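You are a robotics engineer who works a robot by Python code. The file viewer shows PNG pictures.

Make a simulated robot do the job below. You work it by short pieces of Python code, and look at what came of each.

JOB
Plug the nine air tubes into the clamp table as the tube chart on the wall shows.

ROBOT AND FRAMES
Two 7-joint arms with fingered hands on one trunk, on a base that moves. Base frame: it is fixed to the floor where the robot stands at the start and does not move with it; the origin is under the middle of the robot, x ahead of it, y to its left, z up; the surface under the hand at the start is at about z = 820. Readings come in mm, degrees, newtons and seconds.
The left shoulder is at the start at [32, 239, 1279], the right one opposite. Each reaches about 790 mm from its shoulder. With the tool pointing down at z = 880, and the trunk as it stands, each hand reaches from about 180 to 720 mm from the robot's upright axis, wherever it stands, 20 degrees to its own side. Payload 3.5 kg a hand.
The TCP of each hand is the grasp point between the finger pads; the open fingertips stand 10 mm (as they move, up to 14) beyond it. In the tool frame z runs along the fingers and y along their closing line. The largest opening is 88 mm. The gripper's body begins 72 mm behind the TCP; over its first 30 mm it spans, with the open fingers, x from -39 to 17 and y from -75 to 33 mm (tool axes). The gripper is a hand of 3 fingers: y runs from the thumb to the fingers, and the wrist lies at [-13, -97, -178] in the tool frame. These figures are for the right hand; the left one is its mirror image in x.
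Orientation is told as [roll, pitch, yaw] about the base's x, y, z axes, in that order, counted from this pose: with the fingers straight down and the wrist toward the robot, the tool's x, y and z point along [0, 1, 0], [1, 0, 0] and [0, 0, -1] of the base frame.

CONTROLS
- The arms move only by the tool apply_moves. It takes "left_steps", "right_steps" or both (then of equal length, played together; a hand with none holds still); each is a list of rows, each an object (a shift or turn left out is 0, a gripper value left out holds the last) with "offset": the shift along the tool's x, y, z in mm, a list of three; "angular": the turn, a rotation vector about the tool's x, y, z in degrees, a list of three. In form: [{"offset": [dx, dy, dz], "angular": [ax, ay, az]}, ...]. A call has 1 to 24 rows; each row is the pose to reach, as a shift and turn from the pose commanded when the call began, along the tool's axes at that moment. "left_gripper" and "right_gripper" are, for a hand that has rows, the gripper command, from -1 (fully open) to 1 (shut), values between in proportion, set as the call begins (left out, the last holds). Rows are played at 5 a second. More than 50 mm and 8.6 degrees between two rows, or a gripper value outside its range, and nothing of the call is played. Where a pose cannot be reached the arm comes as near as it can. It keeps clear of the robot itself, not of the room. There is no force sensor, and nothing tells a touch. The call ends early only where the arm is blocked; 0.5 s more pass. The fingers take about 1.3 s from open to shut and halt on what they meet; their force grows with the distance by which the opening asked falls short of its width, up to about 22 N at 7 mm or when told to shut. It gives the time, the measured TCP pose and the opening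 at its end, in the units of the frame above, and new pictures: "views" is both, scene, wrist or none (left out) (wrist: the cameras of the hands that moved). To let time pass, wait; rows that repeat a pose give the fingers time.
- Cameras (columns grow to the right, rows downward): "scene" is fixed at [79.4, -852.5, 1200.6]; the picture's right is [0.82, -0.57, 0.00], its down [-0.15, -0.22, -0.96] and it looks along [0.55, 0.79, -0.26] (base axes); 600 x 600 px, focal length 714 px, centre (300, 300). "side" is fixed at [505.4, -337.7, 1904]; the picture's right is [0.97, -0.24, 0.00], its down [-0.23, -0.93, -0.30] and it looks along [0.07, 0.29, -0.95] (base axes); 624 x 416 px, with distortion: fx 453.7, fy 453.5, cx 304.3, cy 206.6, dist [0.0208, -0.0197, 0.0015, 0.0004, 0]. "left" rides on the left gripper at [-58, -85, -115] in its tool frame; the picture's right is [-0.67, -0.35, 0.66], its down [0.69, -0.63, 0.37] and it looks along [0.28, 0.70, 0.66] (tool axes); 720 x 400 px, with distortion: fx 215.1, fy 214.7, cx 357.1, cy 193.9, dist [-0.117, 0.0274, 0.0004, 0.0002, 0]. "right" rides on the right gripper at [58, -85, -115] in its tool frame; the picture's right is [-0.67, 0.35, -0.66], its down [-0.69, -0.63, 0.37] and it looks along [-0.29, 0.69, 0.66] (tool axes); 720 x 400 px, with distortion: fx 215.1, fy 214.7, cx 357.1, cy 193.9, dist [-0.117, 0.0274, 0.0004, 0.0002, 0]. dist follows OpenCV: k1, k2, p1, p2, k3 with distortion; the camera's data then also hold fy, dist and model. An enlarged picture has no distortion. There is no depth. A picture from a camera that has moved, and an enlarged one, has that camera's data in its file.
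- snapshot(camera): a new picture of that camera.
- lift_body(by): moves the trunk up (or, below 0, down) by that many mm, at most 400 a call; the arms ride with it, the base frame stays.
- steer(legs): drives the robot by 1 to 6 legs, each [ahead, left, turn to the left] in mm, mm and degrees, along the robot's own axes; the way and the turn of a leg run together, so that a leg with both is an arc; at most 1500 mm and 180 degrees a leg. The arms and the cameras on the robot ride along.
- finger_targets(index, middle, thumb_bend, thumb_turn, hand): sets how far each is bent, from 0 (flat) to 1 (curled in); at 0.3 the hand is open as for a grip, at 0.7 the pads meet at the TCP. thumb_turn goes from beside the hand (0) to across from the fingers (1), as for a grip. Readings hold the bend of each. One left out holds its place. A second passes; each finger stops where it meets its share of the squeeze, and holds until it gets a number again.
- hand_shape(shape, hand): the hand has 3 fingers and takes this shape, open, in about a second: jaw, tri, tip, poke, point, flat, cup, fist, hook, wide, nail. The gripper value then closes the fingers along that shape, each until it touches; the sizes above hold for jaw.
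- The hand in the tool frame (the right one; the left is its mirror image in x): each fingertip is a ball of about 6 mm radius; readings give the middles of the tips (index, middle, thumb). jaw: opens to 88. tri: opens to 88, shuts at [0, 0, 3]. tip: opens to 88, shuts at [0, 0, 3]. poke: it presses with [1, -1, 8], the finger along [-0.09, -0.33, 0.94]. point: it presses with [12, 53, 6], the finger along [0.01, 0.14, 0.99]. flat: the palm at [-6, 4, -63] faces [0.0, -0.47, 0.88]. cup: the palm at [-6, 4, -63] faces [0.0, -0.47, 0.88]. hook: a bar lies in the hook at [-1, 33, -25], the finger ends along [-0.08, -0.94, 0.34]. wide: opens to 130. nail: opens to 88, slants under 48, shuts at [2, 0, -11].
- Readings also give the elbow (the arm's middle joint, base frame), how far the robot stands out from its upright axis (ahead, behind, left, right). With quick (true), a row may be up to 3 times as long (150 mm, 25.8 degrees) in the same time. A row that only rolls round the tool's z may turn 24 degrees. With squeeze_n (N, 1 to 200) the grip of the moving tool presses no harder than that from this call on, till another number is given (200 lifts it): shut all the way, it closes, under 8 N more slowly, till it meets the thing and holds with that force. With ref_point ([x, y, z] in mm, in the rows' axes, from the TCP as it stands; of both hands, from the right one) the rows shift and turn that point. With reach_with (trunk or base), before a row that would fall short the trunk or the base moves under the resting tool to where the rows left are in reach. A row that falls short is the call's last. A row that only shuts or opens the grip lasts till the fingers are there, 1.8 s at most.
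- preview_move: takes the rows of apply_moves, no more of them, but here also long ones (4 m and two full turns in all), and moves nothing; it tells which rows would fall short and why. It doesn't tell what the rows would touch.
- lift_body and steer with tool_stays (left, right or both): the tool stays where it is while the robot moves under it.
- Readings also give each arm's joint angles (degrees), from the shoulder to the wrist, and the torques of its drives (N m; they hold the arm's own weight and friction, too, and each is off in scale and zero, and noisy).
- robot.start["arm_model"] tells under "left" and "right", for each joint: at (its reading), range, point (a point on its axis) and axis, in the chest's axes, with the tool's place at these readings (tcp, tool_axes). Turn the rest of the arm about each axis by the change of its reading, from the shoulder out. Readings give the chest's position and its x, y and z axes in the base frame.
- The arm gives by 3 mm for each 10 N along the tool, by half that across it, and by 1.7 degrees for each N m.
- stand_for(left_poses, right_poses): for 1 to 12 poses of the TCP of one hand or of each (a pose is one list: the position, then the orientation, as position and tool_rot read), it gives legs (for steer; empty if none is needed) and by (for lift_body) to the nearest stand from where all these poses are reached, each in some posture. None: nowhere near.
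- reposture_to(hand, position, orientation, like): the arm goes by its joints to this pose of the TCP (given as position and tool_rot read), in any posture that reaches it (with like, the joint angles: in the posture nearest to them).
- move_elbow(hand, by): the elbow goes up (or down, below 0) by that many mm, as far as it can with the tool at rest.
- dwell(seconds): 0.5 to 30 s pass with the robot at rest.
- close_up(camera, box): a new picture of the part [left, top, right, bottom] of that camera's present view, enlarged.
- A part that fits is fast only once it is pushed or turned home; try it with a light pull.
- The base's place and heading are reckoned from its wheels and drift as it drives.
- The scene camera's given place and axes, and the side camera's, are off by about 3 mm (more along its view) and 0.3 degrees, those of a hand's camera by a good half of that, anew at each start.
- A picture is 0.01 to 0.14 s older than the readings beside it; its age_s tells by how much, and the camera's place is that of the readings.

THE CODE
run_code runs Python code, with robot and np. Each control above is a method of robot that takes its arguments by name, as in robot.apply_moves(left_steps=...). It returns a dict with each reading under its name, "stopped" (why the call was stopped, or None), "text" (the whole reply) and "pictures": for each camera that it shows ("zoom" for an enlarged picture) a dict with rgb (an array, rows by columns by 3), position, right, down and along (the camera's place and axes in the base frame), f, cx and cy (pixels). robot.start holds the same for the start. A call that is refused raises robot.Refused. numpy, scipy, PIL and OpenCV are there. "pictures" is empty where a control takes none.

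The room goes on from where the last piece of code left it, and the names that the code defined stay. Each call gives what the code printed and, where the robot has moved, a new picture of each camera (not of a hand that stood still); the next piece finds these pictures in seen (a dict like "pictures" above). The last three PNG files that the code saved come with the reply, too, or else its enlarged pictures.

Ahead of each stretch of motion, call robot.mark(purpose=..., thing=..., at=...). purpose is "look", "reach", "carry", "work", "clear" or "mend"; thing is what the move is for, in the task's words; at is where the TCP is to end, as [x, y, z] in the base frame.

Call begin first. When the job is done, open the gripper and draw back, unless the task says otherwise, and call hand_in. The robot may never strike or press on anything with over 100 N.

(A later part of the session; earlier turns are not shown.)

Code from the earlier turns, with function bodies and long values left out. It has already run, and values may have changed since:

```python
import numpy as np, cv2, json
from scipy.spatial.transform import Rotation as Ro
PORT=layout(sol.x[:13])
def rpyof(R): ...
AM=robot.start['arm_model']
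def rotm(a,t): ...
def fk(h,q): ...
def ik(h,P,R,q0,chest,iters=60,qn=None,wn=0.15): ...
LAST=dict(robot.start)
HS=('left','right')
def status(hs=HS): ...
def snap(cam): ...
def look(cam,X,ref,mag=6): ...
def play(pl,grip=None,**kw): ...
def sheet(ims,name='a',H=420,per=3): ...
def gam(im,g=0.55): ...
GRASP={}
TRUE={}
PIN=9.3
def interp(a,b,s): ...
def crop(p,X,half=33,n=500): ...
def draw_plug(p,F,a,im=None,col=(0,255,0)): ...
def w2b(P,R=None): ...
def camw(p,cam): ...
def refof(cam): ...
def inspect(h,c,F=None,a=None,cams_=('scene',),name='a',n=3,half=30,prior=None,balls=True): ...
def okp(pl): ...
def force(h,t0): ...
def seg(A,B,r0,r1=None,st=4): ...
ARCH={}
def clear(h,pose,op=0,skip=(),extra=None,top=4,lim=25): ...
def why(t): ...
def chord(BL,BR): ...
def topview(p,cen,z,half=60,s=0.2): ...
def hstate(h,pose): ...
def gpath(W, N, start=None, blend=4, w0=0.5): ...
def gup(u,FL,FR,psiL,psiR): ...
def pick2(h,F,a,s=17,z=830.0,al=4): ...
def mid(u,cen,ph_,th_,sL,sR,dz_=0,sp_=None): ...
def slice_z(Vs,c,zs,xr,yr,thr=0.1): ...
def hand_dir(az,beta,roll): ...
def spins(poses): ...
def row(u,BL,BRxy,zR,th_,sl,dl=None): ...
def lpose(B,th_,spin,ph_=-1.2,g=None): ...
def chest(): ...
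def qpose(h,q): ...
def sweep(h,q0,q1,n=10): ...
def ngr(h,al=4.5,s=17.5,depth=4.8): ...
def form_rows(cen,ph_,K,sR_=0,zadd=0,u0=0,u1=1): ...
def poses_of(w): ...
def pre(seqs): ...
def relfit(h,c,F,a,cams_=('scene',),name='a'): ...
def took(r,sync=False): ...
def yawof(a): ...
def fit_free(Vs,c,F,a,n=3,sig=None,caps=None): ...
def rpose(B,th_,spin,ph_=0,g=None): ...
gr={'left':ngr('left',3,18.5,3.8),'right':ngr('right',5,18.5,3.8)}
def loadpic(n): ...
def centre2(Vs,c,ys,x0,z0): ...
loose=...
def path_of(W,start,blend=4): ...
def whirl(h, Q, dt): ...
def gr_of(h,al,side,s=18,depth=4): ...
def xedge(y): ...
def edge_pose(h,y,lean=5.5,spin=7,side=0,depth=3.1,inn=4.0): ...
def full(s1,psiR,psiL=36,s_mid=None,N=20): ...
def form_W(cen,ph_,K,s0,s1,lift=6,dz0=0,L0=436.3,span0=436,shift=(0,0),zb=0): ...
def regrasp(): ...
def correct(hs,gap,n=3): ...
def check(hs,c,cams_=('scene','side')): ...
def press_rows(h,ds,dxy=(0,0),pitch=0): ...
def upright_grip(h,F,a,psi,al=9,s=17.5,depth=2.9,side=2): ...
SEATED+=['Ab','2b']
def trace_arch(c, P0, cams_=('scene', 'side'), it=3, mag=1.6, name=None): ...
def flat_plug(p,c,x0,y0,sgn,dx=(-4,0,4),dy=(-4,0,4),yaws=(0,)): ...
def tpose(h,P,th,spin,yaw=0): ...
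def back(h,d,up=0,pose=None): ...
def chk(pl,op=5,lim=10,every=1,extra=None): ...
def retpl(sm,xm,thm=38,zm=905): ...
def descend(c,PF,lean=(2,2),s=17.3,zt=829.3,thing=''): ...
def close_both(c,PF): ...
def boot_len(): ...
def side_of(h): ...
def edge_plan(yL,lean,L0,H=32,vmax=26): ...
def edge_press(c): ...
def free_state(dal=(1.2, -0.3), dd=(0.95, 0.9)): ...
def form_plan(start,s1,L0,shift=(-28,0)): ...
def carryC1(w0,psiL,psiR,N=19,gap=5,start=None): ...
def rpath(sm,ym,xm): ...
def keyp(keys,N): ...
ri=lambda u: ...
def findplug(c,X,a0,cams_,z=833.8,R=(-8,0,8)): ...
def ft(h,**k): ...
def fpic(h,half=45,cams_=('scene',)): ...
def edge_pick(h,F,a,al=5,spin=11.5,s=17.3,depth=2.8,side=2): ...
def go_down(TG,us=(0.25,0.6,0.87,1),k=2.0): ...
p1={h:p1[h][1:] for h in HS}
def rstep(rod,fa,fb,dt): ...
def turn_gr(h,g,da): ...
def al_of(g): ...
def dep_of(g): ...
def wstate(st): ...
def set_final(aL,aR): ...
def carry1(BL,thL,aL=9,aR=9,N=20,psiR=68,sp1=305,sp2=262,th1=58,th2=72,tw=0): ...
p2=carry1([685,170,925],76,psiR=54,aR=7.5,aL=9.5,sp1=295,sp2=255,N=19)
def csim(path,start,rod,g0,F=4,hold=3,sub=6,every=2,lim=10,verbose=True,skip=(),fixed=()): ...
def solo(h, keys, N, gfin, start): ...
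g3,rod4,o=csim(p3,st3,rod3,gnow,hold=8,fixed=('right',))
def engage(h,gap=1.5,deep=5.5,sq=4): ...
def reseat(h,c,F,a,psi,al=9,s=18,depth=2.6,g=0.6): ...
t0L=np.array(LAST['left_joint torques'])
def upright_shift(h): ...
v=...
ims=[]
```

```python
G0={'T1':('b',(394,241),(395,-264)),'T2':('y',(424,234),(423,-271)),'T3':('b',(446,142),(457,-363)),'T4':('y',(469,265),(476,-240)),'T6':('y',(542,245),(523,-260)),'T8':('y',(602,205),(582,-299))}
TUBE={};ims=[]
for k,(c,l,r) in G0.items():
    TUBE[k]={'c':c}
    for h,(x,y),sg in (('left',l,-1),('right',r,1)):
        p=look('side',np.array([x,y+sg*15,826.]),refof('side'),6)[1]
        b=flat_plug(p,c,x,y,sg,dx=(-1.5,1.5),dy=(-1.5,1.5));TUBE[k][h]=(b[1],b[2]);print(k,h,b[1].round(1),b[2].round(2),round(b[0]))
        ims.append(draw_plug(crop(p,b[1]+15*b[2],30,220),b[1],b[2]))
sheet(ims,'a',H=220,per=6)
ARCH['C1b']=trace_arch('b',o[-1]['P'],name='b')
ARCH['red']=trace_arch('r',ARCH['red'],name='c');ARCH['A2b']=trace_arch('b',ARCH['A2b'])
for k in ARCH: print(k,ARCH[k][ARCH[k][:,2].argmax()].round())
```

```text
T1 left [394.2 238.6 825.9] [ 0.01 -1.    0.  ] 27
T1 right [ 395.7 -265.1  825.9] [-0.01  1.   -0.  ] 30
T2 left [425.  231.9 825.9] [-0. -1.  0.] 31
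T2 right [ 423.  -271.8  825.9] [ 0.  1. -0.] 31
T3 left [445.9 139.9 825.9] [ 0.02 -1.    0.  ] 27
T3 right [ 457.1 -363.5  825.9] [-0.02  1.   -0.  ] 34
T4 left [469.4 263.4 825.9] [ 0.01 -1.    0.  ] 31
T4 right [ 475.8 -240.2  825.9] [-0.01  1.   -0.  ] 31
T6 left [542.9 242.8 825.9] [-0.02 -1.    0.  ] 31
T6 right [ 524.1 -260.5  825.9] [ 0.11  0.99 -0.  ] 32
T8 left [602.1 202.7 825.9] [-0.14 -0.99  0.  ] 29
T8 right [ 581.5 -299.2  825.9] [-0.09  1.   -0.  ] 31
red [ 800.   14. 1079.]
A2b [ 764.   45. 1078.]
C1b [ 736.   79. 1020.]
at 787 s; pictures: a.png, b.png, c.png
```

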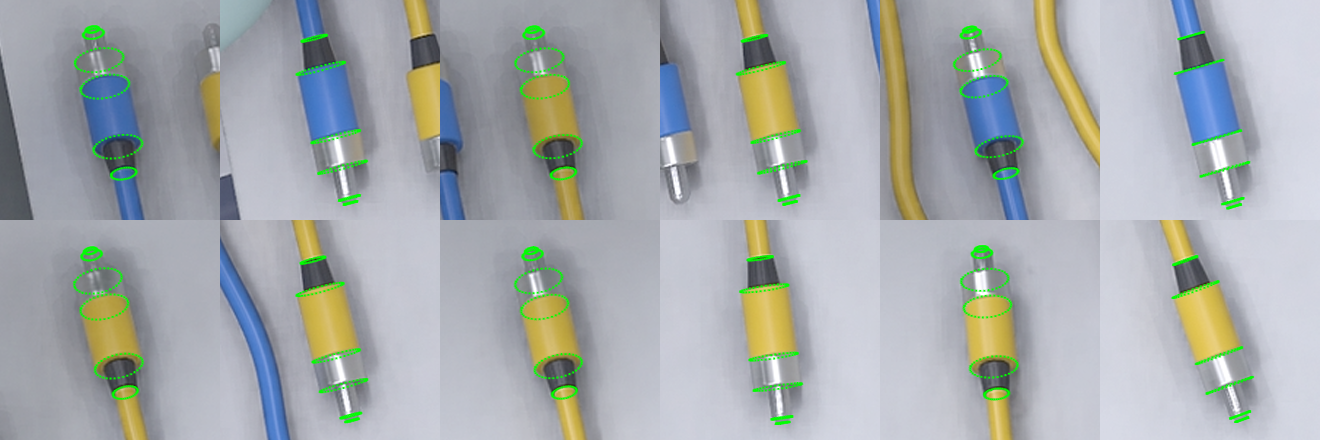

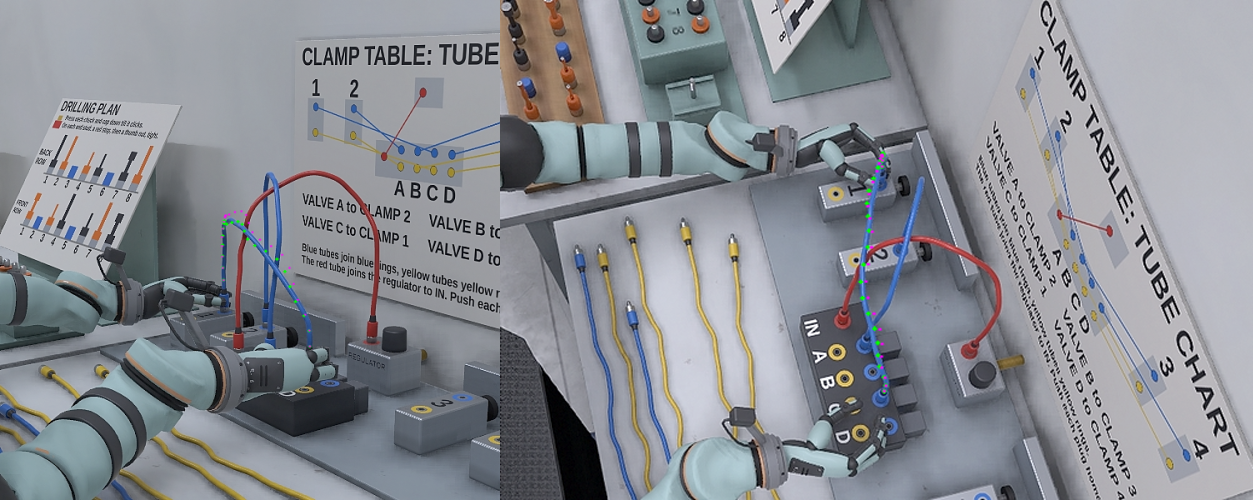

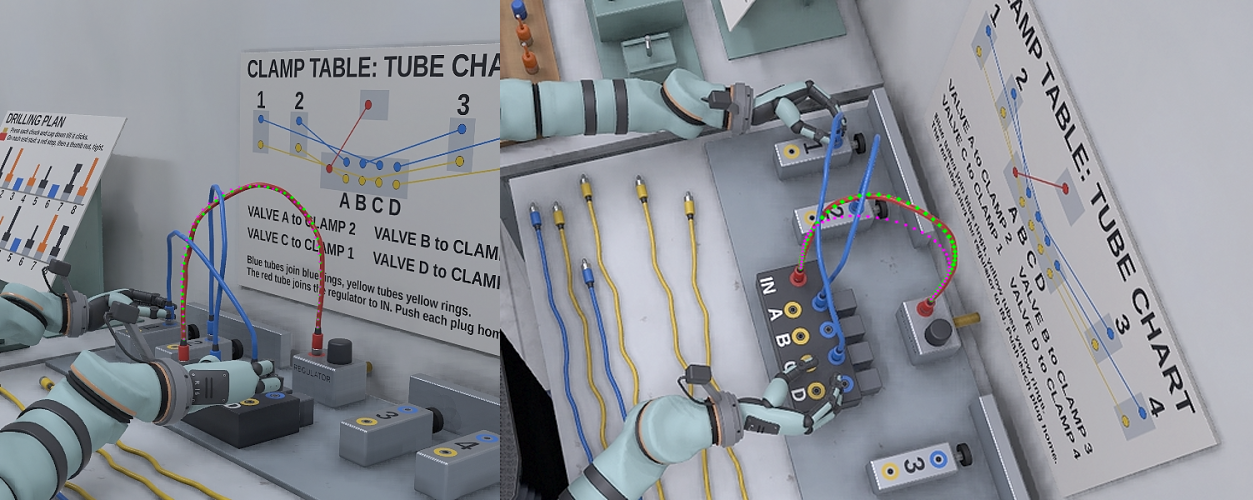

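```python
def home_pose(h,k,psi,al=7,s=17,gap=0,side=0.5):
    return upright_grip(h,PORT[k]+[0,0,gap],np.array([0,0,1.]),psi,al=al,s=s,depth=3.2,side=side)
def plugs_extra(ks): return {'plug '+k:np.vstack([seg(PORT[k],PORT[k]+[0,0,21],6.4,6.4,3),seg(PORT[k]+[0,0,26],PORT[k]+[0,0,70],4,3,3)]) for k in ks}
def scanpsi(h,k,done,psis,al=7):
    out=[]
    for psi in psis:
        c=[x for x in clear(h,home_pose(h,k,psi,al=al),op=2,extra=plugs_extra(done),top=8,lim=30) if not (x[1] in('middle','palm') and x[2] in('valve','clamp1','clamp2','clamp3','clamp4','solen'))]
        out.append('%d:%s'%(psi,'%.0f %s/%s'%(c[0][0],c[0][1][:4],c[0][2].replace('plug ','').replace('tube ','t')) if c else '-'))
    print(h,k,' | '.join(out))
PS=range(20,111,10)
scanpsi('left','Bb',[],PS);scanpsi('right','3b',[],PS)
scanpsi('left','Db',['Bb'],PS);scanpsi('right','4b',['3b'],PS)
bl=['Bb','Db','3b','4b']
for h,k,dn in (('right','Ay',[]),('right','Cy',[]),('right','Cy',['Ay']),('left','By',['Ay','Cy']),('left','Dy',['Ay','Cy']),('left','By',[]),('left','Dy',['By']),('right','Ay',['By','Dy']),('right','Cy',['By','Dy']),('left','2y',[]),('left','1y',[]),('left','2y',['1y']),('left','1y',['2y']),('right','3y',[]),('right','4y',[]),('right','3y',['4y']),('right','4y',['3y'])):
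    print(dn,end=' ');scanpsi(h,k,bl+dn,PS)
```

```text
left Bb 20:-17 palm/IN | 30:-14 palm/IN | 40:-11 midd/Ab | 50:-11 midd/Ab | 60:-6 midd/Ab | 70:-1 inde/Ab | 80:3 inde/Ab | 90:5 thum/Cb | 100:0 thum/Cb | 110:-4 thum/Cb
right 3b 20:-10 flan/clamp4 | 30:4 flan/clamp4 | 40:9 thum/clamp3 | 50:9 thum/clamp3 | 60:9 thum/clamp3 | 70:9 thum/clamp3 | 80:9 thum/clamp3 | 90:-12 wris/valve | 100:-20 wris/valve | 110:-22 wris/valve
left Db 20:-16 palm/Bb | 30:-8 midd/Bb | 40:-11 midd/Cb | 50:-11 midd/Cb | 60:-6 midd/Cb | 70:-1 inde/Cb | 80:3 inde/Cb | 90:6 inde/Cb | 100:10 inde/Cb | 110:10 thum/valve
right 4b 20:7 midd/pad4 | 30:9 thum/clamp4 | 40:9 thum/clamp4 | 50:9 thum/clamp4 | 60:9 thum/clamp4 | 70:9 thum/clamp4 | 80:9 thum/clamp4 | 90:11 thum/clamp4 | 100:4 flan/clamp3 | 110:-7 flan/clamp3
[] right Ay 20:6 inde/Bb | 30:10 thum/valve | 40:10 thum/valve | 50:10 thum/valve | 60:10 thum/valve | 70:10 thum/valve | 80:10 thum/valve | 90:9 thum/valve | 100:9 thum/valve | 110:9 thum/valve
[] right Cy 20:6 inde/Db | 30:10 thum/valve | 40:10 thum/valve | 50:10 thum/valve | 60:10 thum/valve | 70:10 thum/valve | 80:10 thum/valve | 90:9 thum/valve | 100:9 thum/valve | 110:9 thum/valve
['Ay'] right Cy 20:6 inde/Db | 30:10 thum/valve | 40:10 thum/valve | 50:10 thum/valve | 60:10 thum/valve | 70:10 thum/valve | 80:10 thum/valve | 90:9 thum/valve | 100:9 thum/valve | 110:9 thum/valve
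['Ay', 'Cy'] left By 20:-1 midd/IN | 30:-5 midd/Ay | 40:-11 midd/Ay | 50:-11 midd/Ay | 60:-6 midd/Ay | 70:-1 inde/Ay | 80:3 inde/Ay | 90:5 thum/Cy | 100:0 thum/Cy | 110:-4 thum/Cy
['Ay', 'Cy'] left Dy 20:1 midd/Cy | 30:-5 midd/Cy | 40:-11 midd/Cy | 50:-11 midd/Cy | 60:-6 midd/Cy | 70:-1 inde/Cy | 80:3 inde/Cy | 90:6 inde/Cy | 100:10 inde/Cy | 110:10 thum/valve
[] left By 20:-1 midd/IN | 30:10 midd/IN | 40:10 thum/valve | 50:10 thum/valve | 60:10 thum/valve | 70:10 thum/valve | 80:10 thum/valve | 90:9 thum/valve | 100:9 thum/valve | 110:9 thum/valve
['By'] left Dy 20:-16 palm/By | 30:-8 midd/By | 40:3 midd/By | 50:10 thum/valve | 60:10 thum/valve | 70:10 thum/valve | 80:10 thum/valve | 90:10 thum/valve | 100:10 thum/valve | 110:10 thum/valve
['By', 'Dy'] right Ay 20:1 midd/By | 30:-5 midd/By | 40:-10 midd/By | 50:-11 midd/By | 60:-6 midd/By | 70:-1 inde/By | 80:3 inde/By | 90:6 inde/By | 100:9 thum/valve | 110:9 thum/valve
['By', 'Dy'] right Cy 20:1 midd/Dy | 30:-5 midd/Dy | 40:-10 midd/Dy | 50:-11 midd/Dy | 60:-6 midd/Dy | 70:-1 inde/Dy | 80:3 inde/Dy | 90:5 thum/By | 100:0 thum/By | 110:-4 thum/By
[] left 2y 20:11 thum/clamp2 | 30:11 thum/clamp2 | 40:11 thum/clamp2 | 50:11 thum/clamp2 | 60:11 thum/clamp2 | 70:10 thum/clamp2 | 80:10 thum/clamp2 | 90:4 flan/valve | 100:-7 flan/valve | 110:-12 flan/valve
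[] left 1y 20:-7 wris/benchblock | 30:11 thum/clamp1 | 40:11 thum/clamp1 | 50:11 thum/clamp1 | 60:11 thum/clamp1 | 70:10 thum/clamp1 | 80:10 thum/clamp1 | 90:11 thum/clamp1 | 100:11 thum/clamp1 | 110:4 wris/valve
['1y'] left 2y 20:10 palm/1y | 30:11 thum/clamp2 | 40:11 thum/clamp2 | 50:11 thum/clamp2 | 60:11 thum/clamp2 | 70:10 thum/clamp2 | 80:10 thum/clamp2 | 90:4 flan/valve | 100:-7 flan/valve | 110:-12 flan/valve
['2y'] left 1y 20:-7 wris/benchblock | 30:11 thum/clamp1 | 40:11 thum/clamp1 | 50:11 thum/clamp1 | 60:11 thum/clamp1 | 70:10 thum/clamp1 | 80:10 thum/clamp1 | 90:11 thum/clamp1 | 100:11 thum/clamp1 | 110:4 wris/valve
[] right 3y 20:11 thum/clamp3 | 30:11 thum/clamp3 | 40:11 thum/clamp3 | 50:11 thum/clamp3 | 60:11 thum/clamp3 | 70:10 thum/clamp3 | 80:10 thum/clamp3 | 90:11 thum/clamp3 | 100:2 flan/valve | 110:-10 flan/valve
[] right 4y 20:11 thum/clamp4 | 30:11 thum/clamp4 | 40:11 thum/clamp4 | 50:11 thum/clamp4 | 60:11 thum/clamp4 | 70:10 thum/clamp4 | 80:10 thum/clamp4 | 90:11 thum/clamp4 | 100:11 thum/clamp4 | 110:11 thum/clamp4
['4y'] right 3y 20:9 palm/4y | 30:11 thum/clamp3 | 40:11 thum/clamp3 | 50:11 thum/clamp3 | 60:11 thum/clamp3 | 70:10 thum/clamp3 | 80:10 thum/clamp3 | 90:11 thum/clamp3 | 100:2 flan/valve | 110:-10 flan/valve
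['3y'] right 4y 20:11 thum/clamp4 | 30:11 thum/clamp4 | 40:11 thum/clamp4 | 50:11 thum/clamp4 | 60:11 thum/clamp4 | 70:10 thum/clamp4 | 80:10 thum/clamp4 | 90:11 thum/clamp4 | 100:11 thum/clamp4 | 110:11 thum/clamp4
at 787 s; pictures: none, as the robot has not moved
```

```python
print({k:v for k,v in LAST.items() if 'stand' in k or 'out' in k})
def nominal_seq(T,KEY,PSI,yL,s1,cen_shift=(-28,0),al=7):
    g0=dict(gr);seq={h:[] for h in HS}
    for h in HS:
        F,a=TUBE[T][h];Pg,Rg=pick2(h,F,a,s=17.3,z=829.3,al=2);seq[h]+=[(Pg+[0,0,22],Rg),(Pg,Rg),(Pg+[20,0,32],Rg)];gr[h]=gr_of(h,al,1,17.3,3.2)
    Ee={'left':edge_pose('left',yL,lean=6,spin=11.5,side=1),'right':edge_pose('right',yL-469.5,lean=6,spin=11.5,side=1)}
    p,w0=form_plan(Ee,s1=s1,L0=436,shift=cen_shift)
    for h in HS: seq[h]+=[Ee[h],p[h][3],p[h][6],p[h][-1]]
    pc=carry_both(w0,KEY,PSI,N=10)
    for h in HS: seq[h]+=pc[h][1::2]+[(pc[h][-1][0]-[0,0,24],pc[h][-1][1])]
    gr.update(g0);return seq
def carry_both(w0,KEY,PSI,N=19,gap=4,start=None,sp=(295,240),th=(58,73),z=(922,945),fx=(0.1,0.42),app=(-22,-14)):
    hv={h:PORT[KEY[h]]+[0,0,PIN+gap] for h in HS};wE=gup(1,hv['left'],hv['right'],PSI['left'],PSI['right']);B0=np.array(w0[1:4]),np.array(w0[4:7]);c0,ph0,_=chord(*B0);cE,phE,spE=chord(np.array(wE[1:4]),np.array(wE[4:7]))
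    S=lambda u:(w0[9]+u*(wE[9]-w0[9]),w0[10]+u*(wE[10]-w0[10]));C=lambda fx_,fy,z_:[c0[0]+(cE[0]-c0[0])*fx_,c0[1]+(cE[1]-c0[1])*fy,z_]
    W=[[0]+list(w0[1:]),mid(0.27,C(fx[0],0.25,z[0]),ph0+(phE-ph0)*0.15,th[0],*S(0.17),0,max(sp[0],spE+20)),mid(0.56,C(fx[1],0.7,z[1]),ph0+(phE-ph0)*0.6,th[1],*S(0.6),0,max(sp[1],spE+5)),
       gup(0.82,hv['left']+[app[0],0,10],hv['right']+[app[1],0,12],PSI['left']-3,PSI['right']-3),wE];W[3][7]=W[3][8]=86
    return gpath(W,N,start=start)
def try_base(seq,dx,dy,dz=0,pre_=None):
    out={}
    for h in HS:
        ps=[w2b(P-[dx,dy,dz],R) for P,R in seq[h]];out[h]=why(okp({h:[w2b(*p) for p in pre_[h]]+ps})[1])
    return out
RET={'left':[back('left',34,14),tpose('left',[735,190,935],68,16),tpose('left',[650,200,925],42,-12),tpose('left',[560,220,900],12,-5)],
     'right':[back('right',10,10),tpose('right',[630,-110,925],70,28),tpose('right',[590,-160,925],40,-16),tpose('right',[540,-200,900],12,-8)]}
seq=nominal_seq('T3',{'left':'Bb','right':'3b'},{'left':85,'right':38},112,-11)
print(len(seq['left']))
for dx in (0,-40,-80):
    for dy in (-80,-130,-180): print(dx,dy,try_base(seq,dx,dy,pre_=RET))
```

```text
{'stands out': [668.0, 262.0, 428.0, 303.0], "left joints allow a turn about the tool's z of": [40.0, -50.0], "right joints allow a turn about the tool's z of": [30.0, -20.0]}
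13
0 -80 {'left': 'r5 joint 3,  16.0', 'right': 'ok'}
0 -130 {'left': 'r15 body 7.0', 'right': 'ok'}
0 -180 {'left': 'r16 body 18.0', 'right': 'r17 joint 7 a 10.0'}
-40 -80 {'left': 'r15 body 18.0', 'right': 'ok'}
-40 -130 {'left': 'r15 body 10.0', 'right': 'ok'}
-40 -180 {'left': 'r16 joint 7 a 20.0', 'right': 'ok'}
-80 -80 {'left': 'r15 joint 7 a 20.0', 'right': 'ok'}
-80 -130 {'left': 'r15 joint 7 a 13.0', 'right': 'r17 the arm i 9.0'}
-80 -180 {'left': 'r15 joint 7 a 5.0', 'right': 'r16 the arm i 4.0'}
at 787 s; pictures: scene, side
```

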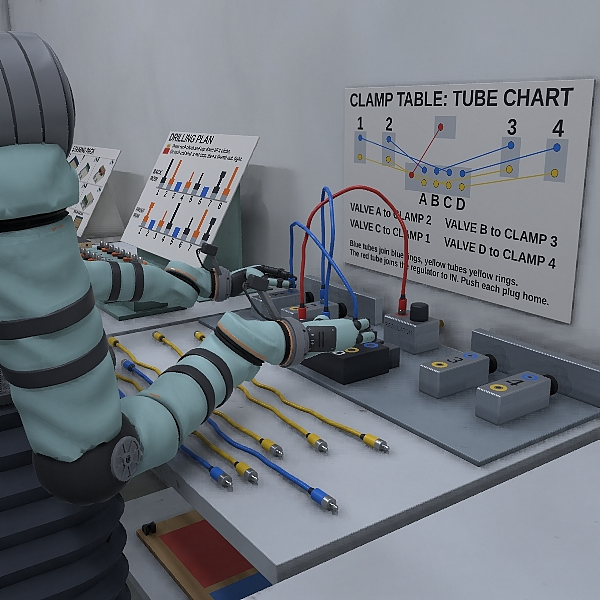

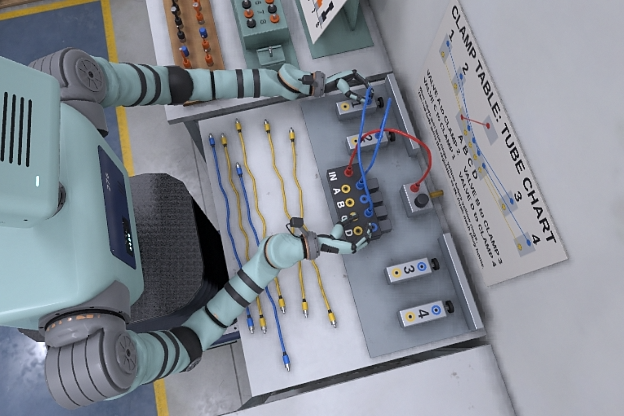

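```python
print(AM['left']['range']);status()
print({k:v for k,v in LAST.items() if 'chest' in k})
```

```text
[[-66.0, 170.0], [-23.0, 147.0], [-147.0, 147.0], [2.0, 144.0], [-164.0, 164.0], [-164.0, 164.0], [-172.0, 172.0]]
t 787.4 stopped None base [159.8, -41.3, -0.0] chest [157.4, -41.4, 1207.7]
  left [804.9, 218.4, 886.2] [-83.8, -1.1, 36.2] open 7.8 q [26.5, 26.9, -12.9, 62.1, -37.4, 14.5, 145.1] elbow [343.7, 314.5, 965.3] cmd [806.47 218.12 888.34] [-84.02  -1.12  36.11]
  right [696.3, -96.3, 901.5] [80.7, -0.6, -53.8] open 19.1 q [9.9, 1.4, -28.5, 94.2, -52.4, -41.9, 161.3] elbow [247.2, -272.1, 908.1] cmd [695.72 -98.48 901.95] [ 81.    -0.5  -53.89]
{'chest position': [157.4, -41.4, 1207.7], 'chest axes': [[0.9967, 0.0013, -0.0815], [-0.0014, 1.0, -0.0007], [0.0815, 0.0008, 0.9967]]}
at 787 s; pictures: none, as the robot has not moved
```

```python
def chest_at(bx,by,hd=0,dz=0):
    cp,cR=chest();b=np.array(LAST['robot x, y, heading']);Rz=rotm([0,0,1],np.radians(hd-b[2]));return Rz@(cp-np.r_[b[:2],0])+[bx,by,dz],Rz@cR
def sols(h,pose,ch,n=40,seed=0):
    rg=np.random.default_rng(seed);lim=np.array(AM[h]['range']);out=[]
    for i in range(n):
        q0=lim[:,0]+(lim[:,1]-lim[:,0])*(0.1+0.8*rg.random(7));q,err,pts,mg=ik(h,*pose,q0,ch,iters=40,qn=q0,wn=0.4)
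        if err<1: out.append((q,pts[3],mg))
    return out
pB=home_pose('left','Bb',85)
for bx,by,hd in ((120,-170,0),(120,-240,0),(120,-200,20)):
    ch=chest_at(bx,by,hd);S_=sols('left',pB,ch);print(bx,by,hd)
    Rz=rotm([0,0,1],np.radians(-hd))
    for q,e,mg in sorted(S_,key=lambda s:(s[0][5]>0,s[1][2]))[::2]: print('  ',q.round(),(Rz@(e-[bx,by,0])).round(),round(mg))
```

```text
120 -170 0
   [  26.   -6.  -21.   67.  -63.  -71. -165.] [166. 187. 935.] 7
   [  23.  -18.   -2.   67.  -88.  -56. -169.] [145. 136. 942.] 3
   [  43.   15.  -61.   68.  -10. -105. -138.] [246. 266. 983.] 34
   [ 24. -14.  -8.  67.  68.  60. -21.] [150. 151. 938.] 9
   [ 23. -22.   5.  67.  56.  51. -15.] [142. 118. 948.] 1
   [ 57.  20. -86.  68. 121. 118. -16.] [ 294.  270. 1035.] 43
120 -240 0
   [  36.   23.  -53.   76.  -18.  -96. -145.] [219. 316. 972.] 27
   [  47.   29.  -73.   76.    3. -108. -128.] [ 261.  331. 1015.] 44
   [ 25.  10. -30.  75.  92.  76. -26.] [172. 268. 934.] 33
   [ 57.  31. -89.  76. 124. 114. -11.] [ 292.  327. 1052.] 40
120 -200 20
   [  44.  -16.  -30.   38.  -67.  -65. -153.] [219. 116. 992.] 7
   [  55.   -6.  -69.   38.  -20.  -82. -140.] [ 261.  141. 1017.] 17
   [  63.   -5.  -88.   39.    2.  -88. -130.] [ 280.  139. 1040.] 18
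   [ 46. -14. -38.  38.  85.  68.  -9.] [227. 123. 994.] 9
at 787 s; pictures: none, as the robot has not moved
```

```python
ch=chest_at(120,-190,0)
for i in (1,3,6,8,10):
    S_=sols('left',seq['left'][i],ch,n=50);print('pose',i,seq['left'][i][0].round(),rpyof(seq['left'][i][1]).round())
    S_=sorted(S_,key=lambda s:(s[0][5]>0,s[1][2]));last=None
    for q,e,mg in S_:
        if last is None or np.abs(q-last).max()>22: print('  ',q.round(),(e-[120,-190,0]).round(),round(mg));last=q
```

```text
pose 1 [447. 122. 829.] [2. 0. 1.]
   [-12.  -4.  16. 132.  39. -96.  11.] [-25. 226. 909.] 12
   [-16.  30.  -3. 132.  40. -85.  44.] [-43. 390. 954.] 12
   [-11.  56. -18. 132.  37. -75.  68.] [  -3.  483. 1030.] 12
   [ 10.  79. -49. 133.  28. -68.  97.] [  78.  529. 1127.] 11
   [ 29.  84. -72. 134.  23. -66. 110.] [ 118.  530. 1164.] 10
   [ 49.  85. -95. 134.  19. -65. 121.] [ 151.  523. 1192.] 10
   [ 52.  85. -99. 134. 163.  65. -93.] [ 157.  521. 1196.] 1
pose 3 [647. 112. 837.] [  6. -11.  -1.]
   [ 16.   2.  14. 101.  23. -74.   8.] [123. 251. 915.] 25
   [ 14.  23.  -5. 101.  28. -71.  32.] [119. 348. 935.] 43
   [ 27. -19.  40. 101.  17. -74. -20.] [156. 147. 942.] 4
   [ 15.  29. -10. 101.  29. -70.  39.] [123. 375. 948.] 43
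   [ 31.  57. -46. 102.  30. -61.  76.] [ 174.  468. 1057.] 42
   [ 49.  65. -73. 102.  27. -57.  96.] [ 215.  477. 1124.] 42
   [ 93. -21. 137. 101.   7. -64. -92.] [ 301.   74. 1146.] 2
   [ 56.  67. -84. 102.  25. -56. 104.] [ 230.  473. 1147.] 42
   [ 96. -18. 142. 101.   7. -63. -98.] [ 309.   82. 1161.] 5
   [  68.   66. -101.  102.   22.  -54.  115.] [ 253.  461. 1179.] 42
pose 6 [620.  75. 860.] [-41.   7.  -9.]
   [  27.    9.   31.   84.   81. -114.   29.] [182. 286. 942.] 32
   [ 21.  35.  -2.  83.  96. -81.  30.] [152. 404. 978.] 58
   [  78.   -8.  117.   84.   14. -125.  -22.] [ 321.  159. 1097.] 15
   [ 36.  64. -50.  84. 122. -40.  15.] [ 183.  485. 1098.] 42
   [  93.    7.  147.   84.  -22. -102.  -51.] [ 354.  200. 1184.] 0
   [  73.   69. -110.   85. -164.  -22.  -45.] [ 249.  468. 1202.] 0
   [  82.   66. -124.   84. -140.  -25.  -62.] [ 266.  452. 1222.] 23
   [  24.   16.   21.   83. -160.  104.  144.] [168. 322. 944.] 4
   [  21.   38.   -5.   83. -126.   77.  166.] [152. 415. 986.] 6
   [ 92.   5. 144.  84.  95. 105.  66.] [ 352.  194. 1176.] 3
   [  73.   70. -109.   85.    3.   22.  125.] [ 247.  469. 1201.] 38
   [  81.   67. -123.   84.   26.   25.  106.] [ 265.  453. 1220.] 24
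pose 8 [631.  15. 923.] [-58.  -7.  19.]
   [ 10.   2.  16. 108.  65. -69.  39.] [ 92. 257. 908.] 25
   [ 21. -18.  39. 109.  64. -89.  27.] [131. 156. 930.] 5
   [  7.  27.  -4. 108.  60. -45.  55.] [ 82. 373. 938.] 36
   [ 11.  46. -20. 108.  45. -29.  79.] [101. 445. 992.] 36
   [ 19.  58. -35. 108.  19. -21. 113.] [ 126.  480. 1044.] 36
   [ 25.  64. -45. 109.   0. -20. 138.] [ 143.  492. 1073.] 34
   [  56.   73.  -89.  110.  -36.  -34. -161.] [ 208.  492. 1167.] 11
   [  75.   71. -114.  109.  -38.  -45. -142.] [ 245.  471. 1209.] 30
   [  12.   -5.   23.  108. -158.   76.  172.] [102. 220. 911.] 0
   [   7.   27.   -4.  108. -144.   46. -149.] [ 82. 372. 937.] 20
   [  10.   42.  -17.  108. -147.   32. -124.] [ 95. 433. 980.] 17
   [  16.   55.  -31.  108. -163.   23.  -90.] [ 118.  472. 1029.] 1
   [ 37.  70. -63. 109. 145.  24. -21.] [ 172.  499. 1117.] 19
   [ 55.  73. -87. 110. 128.  33.   1.] [ 206.  493. 1164.] 34
   [  77.   70. -116.  109.  118.   46.   15.] [ 249.  468. 1214.] 31
pose 10 [705. -36. 906.] [-81.  -3.  83.]
   [  36.   19.  -54.   81.  -17. -102. -151.] [219. 298. 967.] 21
   [  48.   26.  -72.   81.    6. -116. -133.] [ 264.  314. 1011.] 39
   [ 19.  -6. -17.  80.  80.  64. -34.] [134. 193. 922.] 17
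   [ 30.  14. -44.  80.  94.  93. -35.] [194. 279. 947.] 37
   [ 47.  26. -71.  81. 107. 115. -31.] [ 261.  314. 1008.] 49
at 787 s; pictures: none, as the robot has not moved
```

```python
for s1 in (5,14):
    seq=nominal_seq('T3',{'left':'Bb','right':'3b'},{'left':85,'right':38},112,s1)
    for dx in (0,-40):
        for dy in (-130,-180,-230): print(s1,dx,dy,try_base(seq,dx,dy,pre_=RET))
```

```text
5 0 -130 {'left': 'r15 joint 7 a 8.0', 'right': 'ok'}
5 0 -180 {'left': 'r16 body 18.0', 'right': 'r17 joint 7 a 12.0'}
5 0 -230 {'left': 'r17 joint 7 a 24.0', 'right': 'r16 joint 7 a 3.0'}
5 -40 -130 {'left': 'r15 body 11.0', 'right': 'ok'}
5 -40 -180 {'left': 'r16 joint 7 a 21.0', 'right': 'ok'}
5 -40 -230 {'left': 'r16 joint 7 a 8.0', 'right': 'r15 joint 7 a 11.0'}
14 0 -130 {'left': 'r15 joint 7 a 9.0', 'right': 'ok'}
14 0 -180 {'left': 'r16 body 17.0', 'right': 'r17 joint 7 a 12.0'}
14 0 -230 {'left': 'r17 joint 7 a 25.0', 'right': 'r16 joint 7 a 4.0'}
14 -40 -130 {'left': 'r15 body 12.0', 'right': 'ok'}
14 -40 -180 {'left': 'r16 joint 7 a 20.0', 'right': 'ok'}
14 -40 -230 {'left': 'r16 body 7.0', 'right': 'r15 joint 7 a 11.0'}
at 787 s; pictures: scene, side
```

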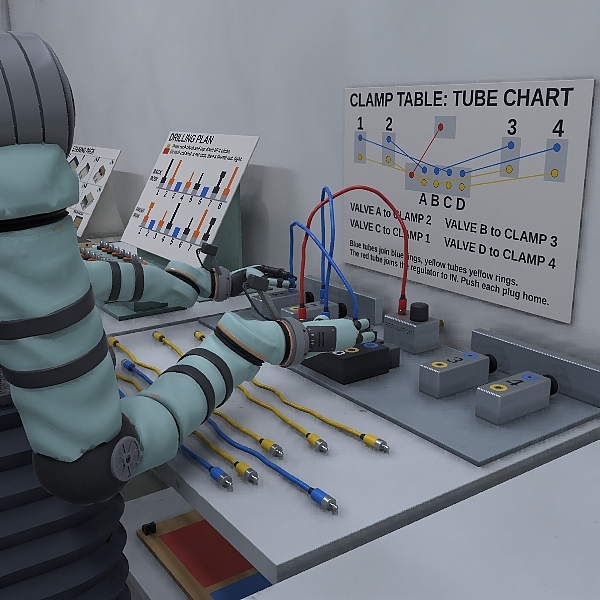

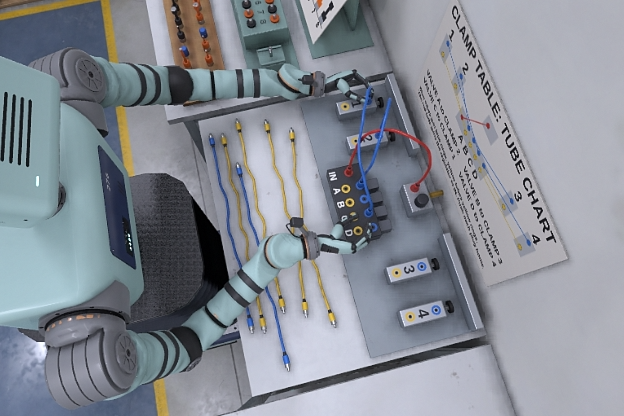

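```python
for s1 in (-16,-22,-30):
    seq=nominal_seq('T3',{'left':'Bb','right':'3b'},{'left':85,'right':38},112,s1)
    for dx in (0,-40):
        for dy in (-130,-180): print(s1,dx,dy,try_base(seq,dx,dy,pre_=RET))
```

```text
-16 0 -130 {'left': 'r15 body 7.0', 'right': 'ok'}
-16 0 -180 {'left': 'r16 body 18.0', 'right': 'r17 body 12.0'}
-16 -40 -130 {'left': 'r15 body 10.0', 'right': 'ok'}
-16 -40 -180 {'left': 'r16 joint 7 a 20.0', 'right': 'ok'}
-22 0 -130 {'left': 'r15 joint 7 a 6.0', 'right': 'ok'}
-22 0 -180 {'left': 'r16 body 18.0', 'right': 'r17 body 7.0'}
-22 -40 -130 {'left': 'r15 body 9.0', 'right': 'ok'}
-22 -40 -180 {'left': 'r16 joint 7 a 19.0', 'right': 'ok'}
-30 0 -130 {'left': 'r15 body 7.0', 'right': 'ok'}
-30 0 -180 {'left': 'r16 body 19.0', 'right': 'ok'}
-30 -40 -130 {'left': 'r15 body 9.0', 'right': 'ok'}
-30 -40 -180 {'left': 'r16 joint 7 a 22.0', 'right': 'ok'}
at 787 s; pictures: scene, side
```

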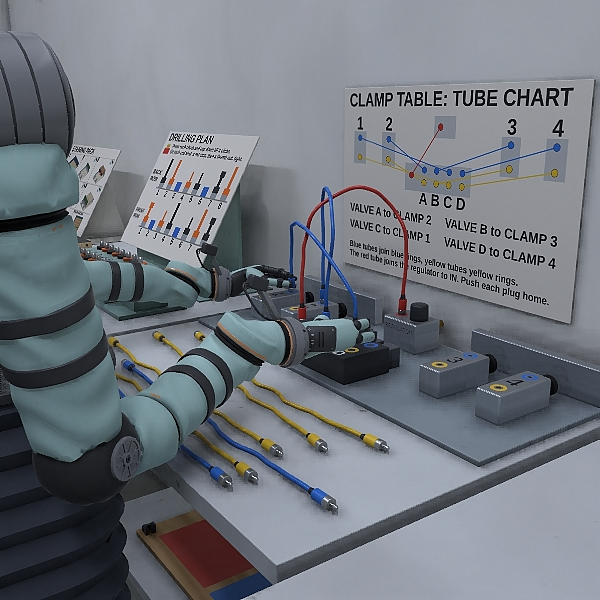

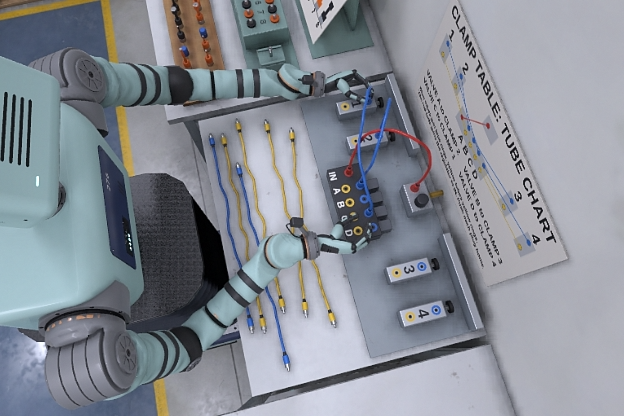

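```python
def track(h,poses,q0,ch,kl=0.3,sub=3,wts=None,start=None):
    cp,cR=ch;lim=np.array(AM[h]['range']);mid_=lim.mean(1);half=(lim[:,1]-lim[:,0])/2;q=np.array(q0,float);out=[];Wi=np.diag(1/np.array(wts if wts is not None else np.ones(7)))
    p,r,_,_=fk(h,q);prev=(cR@p+cp,cR@r)
    for T in poses:
        n=max(sub,int(np.degrees(Ro.from_matrix(T[1]@prev[1].T).magnitude())/3),int(np.linalg.norm(T[0]-prev[0])/15))
        for k in range(1,n+1):
            P,R=interp(prev,T,k/n);Pc=cR.T@(P-cp);Rc=cR.T@R
            for it in range(2):
                p,r,pts,axs=fk(h,q);e=np.r_[(Pc-p)/200,Ro.from_matrix(Rc@r.T).as_rotvec()];J=np.vstack([np.cross(axs,p-pts).T/200,axs.T])
                Ji=Wi@J.T@np.linalg.inv(J@Wi@J.T+1e-3*np.eye(6));g=-((q-mid_)/half)**7*kl*(it==0)
                q=np.clip(q+np.degrees(Ji@e+(np.eye(7)-Ji@J)@g),lim[:,0],lim[:,1])
        prev=T;p,r,pts,axs=fk(h,q);out.append((q.copy(),np.linalg.norm(Pc-p),cR@pts[3]+cp))
    return out
for kl in (0,0.05,0.3):
    o_=track('right',p1['right']+p2['right'],[84.1,57.4,-122.0,112.9,24.6,-68.7,138.9],chest(),kl=kl);print(kl)
    for i in (0,4,7,10,14,18,22,26,29): print('  ',i,o_[i][0].round(),round(o_[i][1],1),o_[i][2].round())
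```

```text
0
   0 [  84.   51. -116.  112.   34.  -72.  144.] 0.0 [ 478. -426. 1203.]
   4 [  72.   67. -107.  112.    2.  -31.  151.] 0.0 [ 418. -500. 1194.]
   7 [  73.   66. -107.  109.   -1.  -18.  150.] 0.0 [ 422. -497. 1194.]
   10 [  72.   63. -104.  103.   -3.   -7.  149.] 0.0 [ 431. -487. 1183.]
   14 [ 67.  63. -94. 110.  -2. -20. 155.] 0.0 [ 424. -491. 1169.]
   18 [ 51.  56. -77. 113. -11. -40. 166.] 0.0 [ 402. -484. 1097.]
   22 [ 33.  37. -60. 106. -24. -56. 172.] 0.7 [ 360. -427.  993.]
   26 [ 21.  12. -41.  92. -43. -54. 172.] 1.0 [ 307. -317.  925.]
   29 [ 18.   2. -32.  85. -55. -46. 172.] 0.7 [ 289. -272.  917.]
0.05
   0 [  82.   51. -114.  112.   34.  -73.  143.] 0.0 [ 475. -430. 1198.]
   4 [  68.   67. -101.  113.    6.  -31.  143.] 0.0 [ 409. -507. 1182.]
   7 [  69.   67. -101.  109.    9.  -18.  138.] 0.0 [ 413. -504. 1183.]
   10 [  70.   63. -102.  103.   12.   -7.  133.] 0.0 [ 427. -490. 1178.]
   14 [ 60.  63. -86. 111.  13. -20. 136.] 0.0 [ 411. -498. 1149.]
   18 [ 38.  52. -62. 113.  -1. -36. 144.] 0.0 [ 370. -482. 1052.]
   22 [ 21.  28. -44. 105. -25. -45. 151.] 0.0 [ 309. -396.  948.]
   26 [ 15.   4. -32.  91. -50. -43. 163.] 0.0 [ 278. -283.  914.]
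   29 [ 15.  -3. -26.  85. -60. -39. 168.] 0.0 [ 275. -250.  915.]
0.3
   0 [  76.   53. -106.  112.   34.  -75.  137.] 0.0 [ 463. -446. 1176.]
   4 [ 56.  68. -86. 113.  19. -32. 125.] 0.0 [ 386. -519. 1151.]
   7 [ 59.  67. -88. 109.  29. -21. 114.] 0.0 [ 394. -514. 1156.]
   10 [ 65.  64. -95. 103.  39.  -9. 105.] 0.0 [ 418. -496. 1165.]
   14 [ 50.  61. -72. 110.  34. -23. 111.] 0.0 [ 390. -503. 1114.]
   18 [ 27.  44. -46. 112.  14. -36. 117.] 0.0 [ 332. -464. 1003.]
   22 [ 11.  12. -28. 105. -15. -33. 116.] 0.0 [ 256. -330.  913.]
   26 [  7. -18. -10.  91. -54. -17. 127.] 0.0 [ 232. -181.  923.]
   29 [ 10. -17. -11.  84. -73. -21. 153.] 0.0 [ 246. -184.  924.]
at 787 s; pictures: none, as the robot has not moved
```

```python
def carry_both(w0,KEY,PSI,N=22,gap=4,start=None,sp=(290,235),th=(61,80),z=(922,940),fx=(0.05,0.25),fy=(0.25,0.6),fs=(0.0,0.2),fp=(0.1,0.45),app=(-24,-14),us=(0.22,0.45,0.82),dps=8,zapp=(10,12)):
    hv={h:PORT[KEY[h]]+[0,0,PIN+gap] for h in HS};wE=gup(1,hv['left'],hv['right'],PSI['left'],PSI['right']);B0=np.array(w0[1:4]),np.array(w0[4:7]);c0,ph0,_=chord(*B0);cE,phE,spE=chord(np.array(wE[1:4]),np.array(wE[4:7]))
    S=lambda u:(w0[9]+u*(wE[9]-w0[9]),w0[10]+u*(wE[10]-w0[10]));C=lambda fx_,fy_,z_:[c0[0]+(cE[0]-c0[0])*fx_,c0[1]+(cE[1]-c0[1])*fy_,z_]
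    W=[[0]+list(w0[1:])]+[mid(us[i],C(fx[i],fy[i],z[i]),ph0+(phE-ph0)*fp[i],th[i],*S(fs[i]),0,max(sp[i],spE+(20,5)[i])) for i in (0,1)]
    W+=[gup(us[2],hv['left']+[app[0],0,zapp[0]],hv['right']+[app[1],0,zapp[1]],PSI['left']-dps,PSI['right']-dps),wE];W[3][7]=W[3][8]=88
    return gpath(W,N,start=start)
def nominal_seq(T,KEY,PSI,yL,s1,cen_shift=(-28,0),al=7,N=10,**kw):
    g0=dict(gr);seq={h:[] for h in HS}
    for h in HS:
        F,a=TUBE[T][h];Pg,Rg=pick2(h,F,a,s=17.3,z=829.3,al=2);seq[h]+=[(Pg+[0,0,22],Rg),(Pg,Rg),(Pg+[20,0,32],Rg)];gr[h]=gr_of(h,al,1,17.3,3.2)
    Ee={'left':edge_pose('left',yL,lean=6,spin=11.5,side=1),'right':edge_pose('right',yL-469.5,lean=6,spin=11.5,side=1)}
    p,w0=form_plan(Ee,s1=s1,L0=436,shift=cen_shift)
    for h in HS: seq[h]+=[Ee[h],p[h][3],p[h][6],p[h][-1]]
    pc=carry_both(w0,KEY,PSI,N=N,**kw)
    for h in HS: seq[h]+=pc[h]+[(pc[h][-1][0]-[0,0,24],pc[h][-1][1])]
    gr.update(g0);return seq
KB={'left':'Bb','right':'3b'};PB={'left':85,'right':38}
def trk(seq,bx,by,hd=0,dz=0,show=(1,3,6,8,10,12,14,16,17),hs=HS):
    for h in hs:
        b=np.array(LAST['robot x, y, heading']);o0=track(h,RET[h],LAST[h+'_joint angles'],chest(),kl=0.05)
        o_=track(h,seq[h],o0[-1][0],chest_at(bx,by,hd,dz),kl=0.05);print(h,'after ret',o0[-1][0].round())
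        for i in show: print('  ',i,o_[i][0].round(),round(o_[i][1],1),(o_[i][2]-[bx,by,0]).round())
seq=nominal_seq('T3',KB,PB,112,-11);trk(seq,130,-190)
print(try_base(seq,-30,-150,pre_=RET))
```

```text
left after ret [ 114.   68. -147.  127.    7.  -34.  155.]
   1 [  83.   76. -138.  134.   10.  -68.  146.] 0.0 [ 223.  486. 1239.]
   3 [  82.   63. -121.  104.   18.  -54.  132.] 0.0 [ 278.  440. 1217.]
   6 [  69.   72. -104.   87.   -5.   21.  131.] 0.0 [ 236.  478. 1196.]
   8 [ 66.  73. -96.  92.   1.  23. 129.] 0.0 [ 225.  485. 1194.]
   10 [ 31.  65. -54.  99.  23.   9. 111.] 0.0 [ 161.  491. 1087.]
   12 [  3.   6.  -9. 105.  -4. -23. 102.] 0.0 [ 54. 267. 905.]
   14 [ 30. -23.  49. 104. -61.   5.  84.] 290.7 [163. 129. 951.]
   16 [ 25. -23.  33.  80.  29.  25.   1.] 146.6 [147. 126. 946.]
   17 [ 22. -23.  20.  71.  40.  37.  -4.] 63.9 [135. 123. 943.]
right after ret [ 73.  69. -95. 133.  52. -66. 122.]
   1 [  61.   54. -101.  134.   40. -100.  140.] 0.0 [ 270. -426. 1120.]
   3 [ 68.  49. -95. 104.  35. -78. 122.] 0.0 [ 300. -395. 1138.]
   6 [  74.   60. -104.   97.   37.   -4.  109.] 0.0 [ 283. -432. 1184.]
   8 [  75.   59. -102.   96.   37.    6.  108.] 0.0 [ 288. -428. 1188.]
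   10 [ 64.  51. -89.  82.  37.  24. 102.] 0.0 [ 287. -409. 1129.]
   12 [ 47.  35. -59.  71.  49.  11.  83.] 0.0 [ 261. -363. 1033.]
   14 [ 36.   3. -14.  59.  36.  -2.  61.] 0.0 [ 220. -230.  961.]
   16 [36. -5. -3. 54. 29.  1. 55.] 0.0 [ 217. -193.  963.]
   17 [38. -2. -9. 47. 30.  9. 57.] 0.0 [ 227. -202.  969.]
{'left': 'r20 body 16.0', 'right': 'ok'}
at 787 s; pictures: scene, side
```

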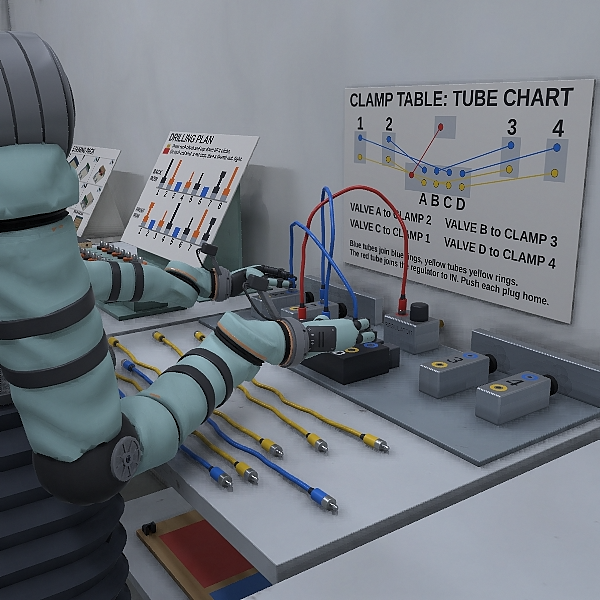

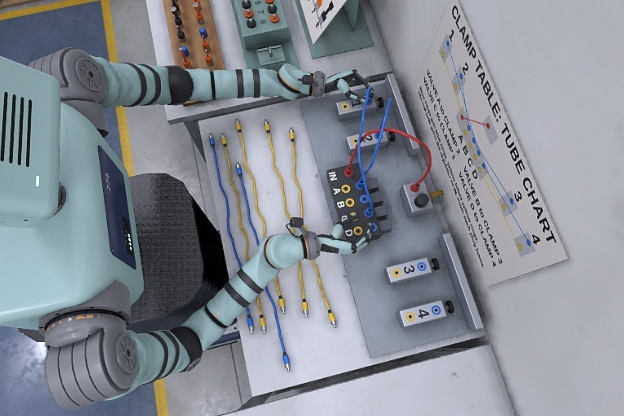

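```python
seq=nominal_seq('T3',KB,{'left':83,'right':38},112,5,fs=(0.17,0.6),th=(58,73),us=(0.27,0.56,0.82),N=8)
def try_left(seq,dx,dy,dz,h='left',dx0=-30,dy0=-110):
    n=len(seq[h]);ps=[]
    for i,(P,R) in enumerate(seq[h]):
        u=np.clip((i-7)/4,0,1);ps.append(w2b(P-[dx0+(dx-dx0)*u,dy0+(dy-dy0)*u,dz*u],R))
    return why(okp({h:[w2b(*p) for p in RET[h]]+ps})[1])
for dz in (0,-80,80):
    for dx in (0,-50): print(dz,dx,[(dy,try_left(seq,dx,dy,dz)) for dy in (-200,-250,-300,-350)])
```

```text
0 0 [(-200, 'r19 body 4.0'), (-250, 'r20 joint 7 a 9.0'), (-300, 'ok'), (-350, 'ok')]
0 -50 [(-200, 'r19 body 8.0'), (-250, 'r20 joint 7 a 21.0'), (-300, 'r20 joint 7 a 4.0'), (-350, 'ok')]
-80 0 [(-200, 'ok'), (-250, 'ok'), (-300, 'ok'), (-350, 'ok')]
-80 -50 [(-200, 'ok'), (-250, 'ok'), (-300, 'ok'), (-350, 'ok')]
80 0 [(-200, 'r17 joint 7 a 23.0'), (-250, 'r17 joint 7 a 19.0'), (-300, 'r17 joint 7 a 9.0'), (-350, 'r18 body 19.0')]
80 -50 [(-200, 'r17 joint 7 a 25.0'), (-250, 'r17 joint 7 a 17.0'), (-300, 'r17 body 20.0'), (-350, 'r18 body 19.0')]
at 787 s; pictures: scene, side
```

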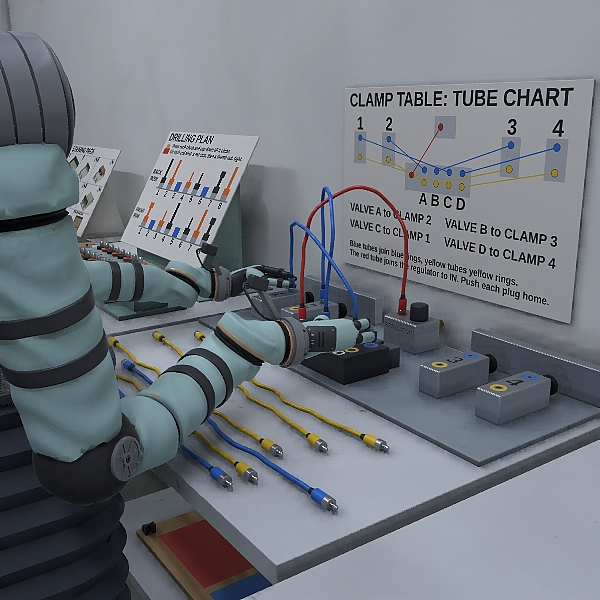

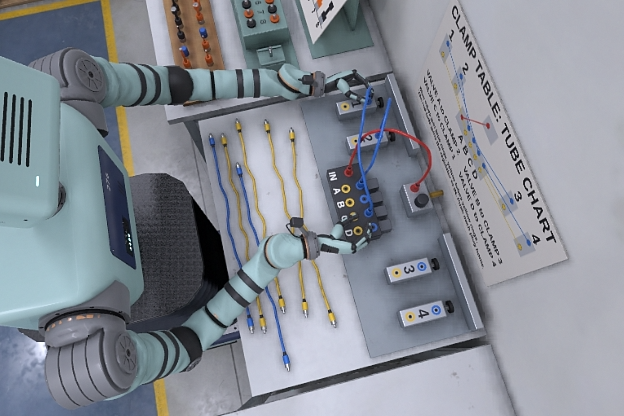

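```python
seq=nominal_seq('T3',KB,{'left':85,'right':38},112,5,fs=(0.17,0.6),th=(58,73),us=(0.27,0.56,0.82),N=8)
for dz in (-40,-60):
    for dx in (-40,-70):
        print(dz,dx,[(dy,list(try_base(seq,dx,dy,dz,pre_=RET).values())) for dy in (-150,-190,-230)])
```

```text
-40 -40 [(-150, ['r19 body 8.0', 'ok']), (-190, ['r20 body 19.0', 'ok']), (-230, ['ok', 'r20 joint 7 a 18.0'])]
-40 -70 [(-150, ['r19 joint 7 a 10.0', 'ok']), (-190, ['r20 body 24.0', 'ok']), (-230, ['ok', 'r18 body 4.0'])]
-60 -40 [(-150, ['r20 body 25.0', 'ok']), (-190, ['ok', 'ok']), (-230, ['ok', 'ok'])]
-60 -70 [(-150, ['r20 body 25.0', 'ok']), (-190, ['r20 body 6.0', 'ok']), (-230, ['ok', 'r20 joint 7 a 23.0'])]
at 787 s; pictures: scene, side
```

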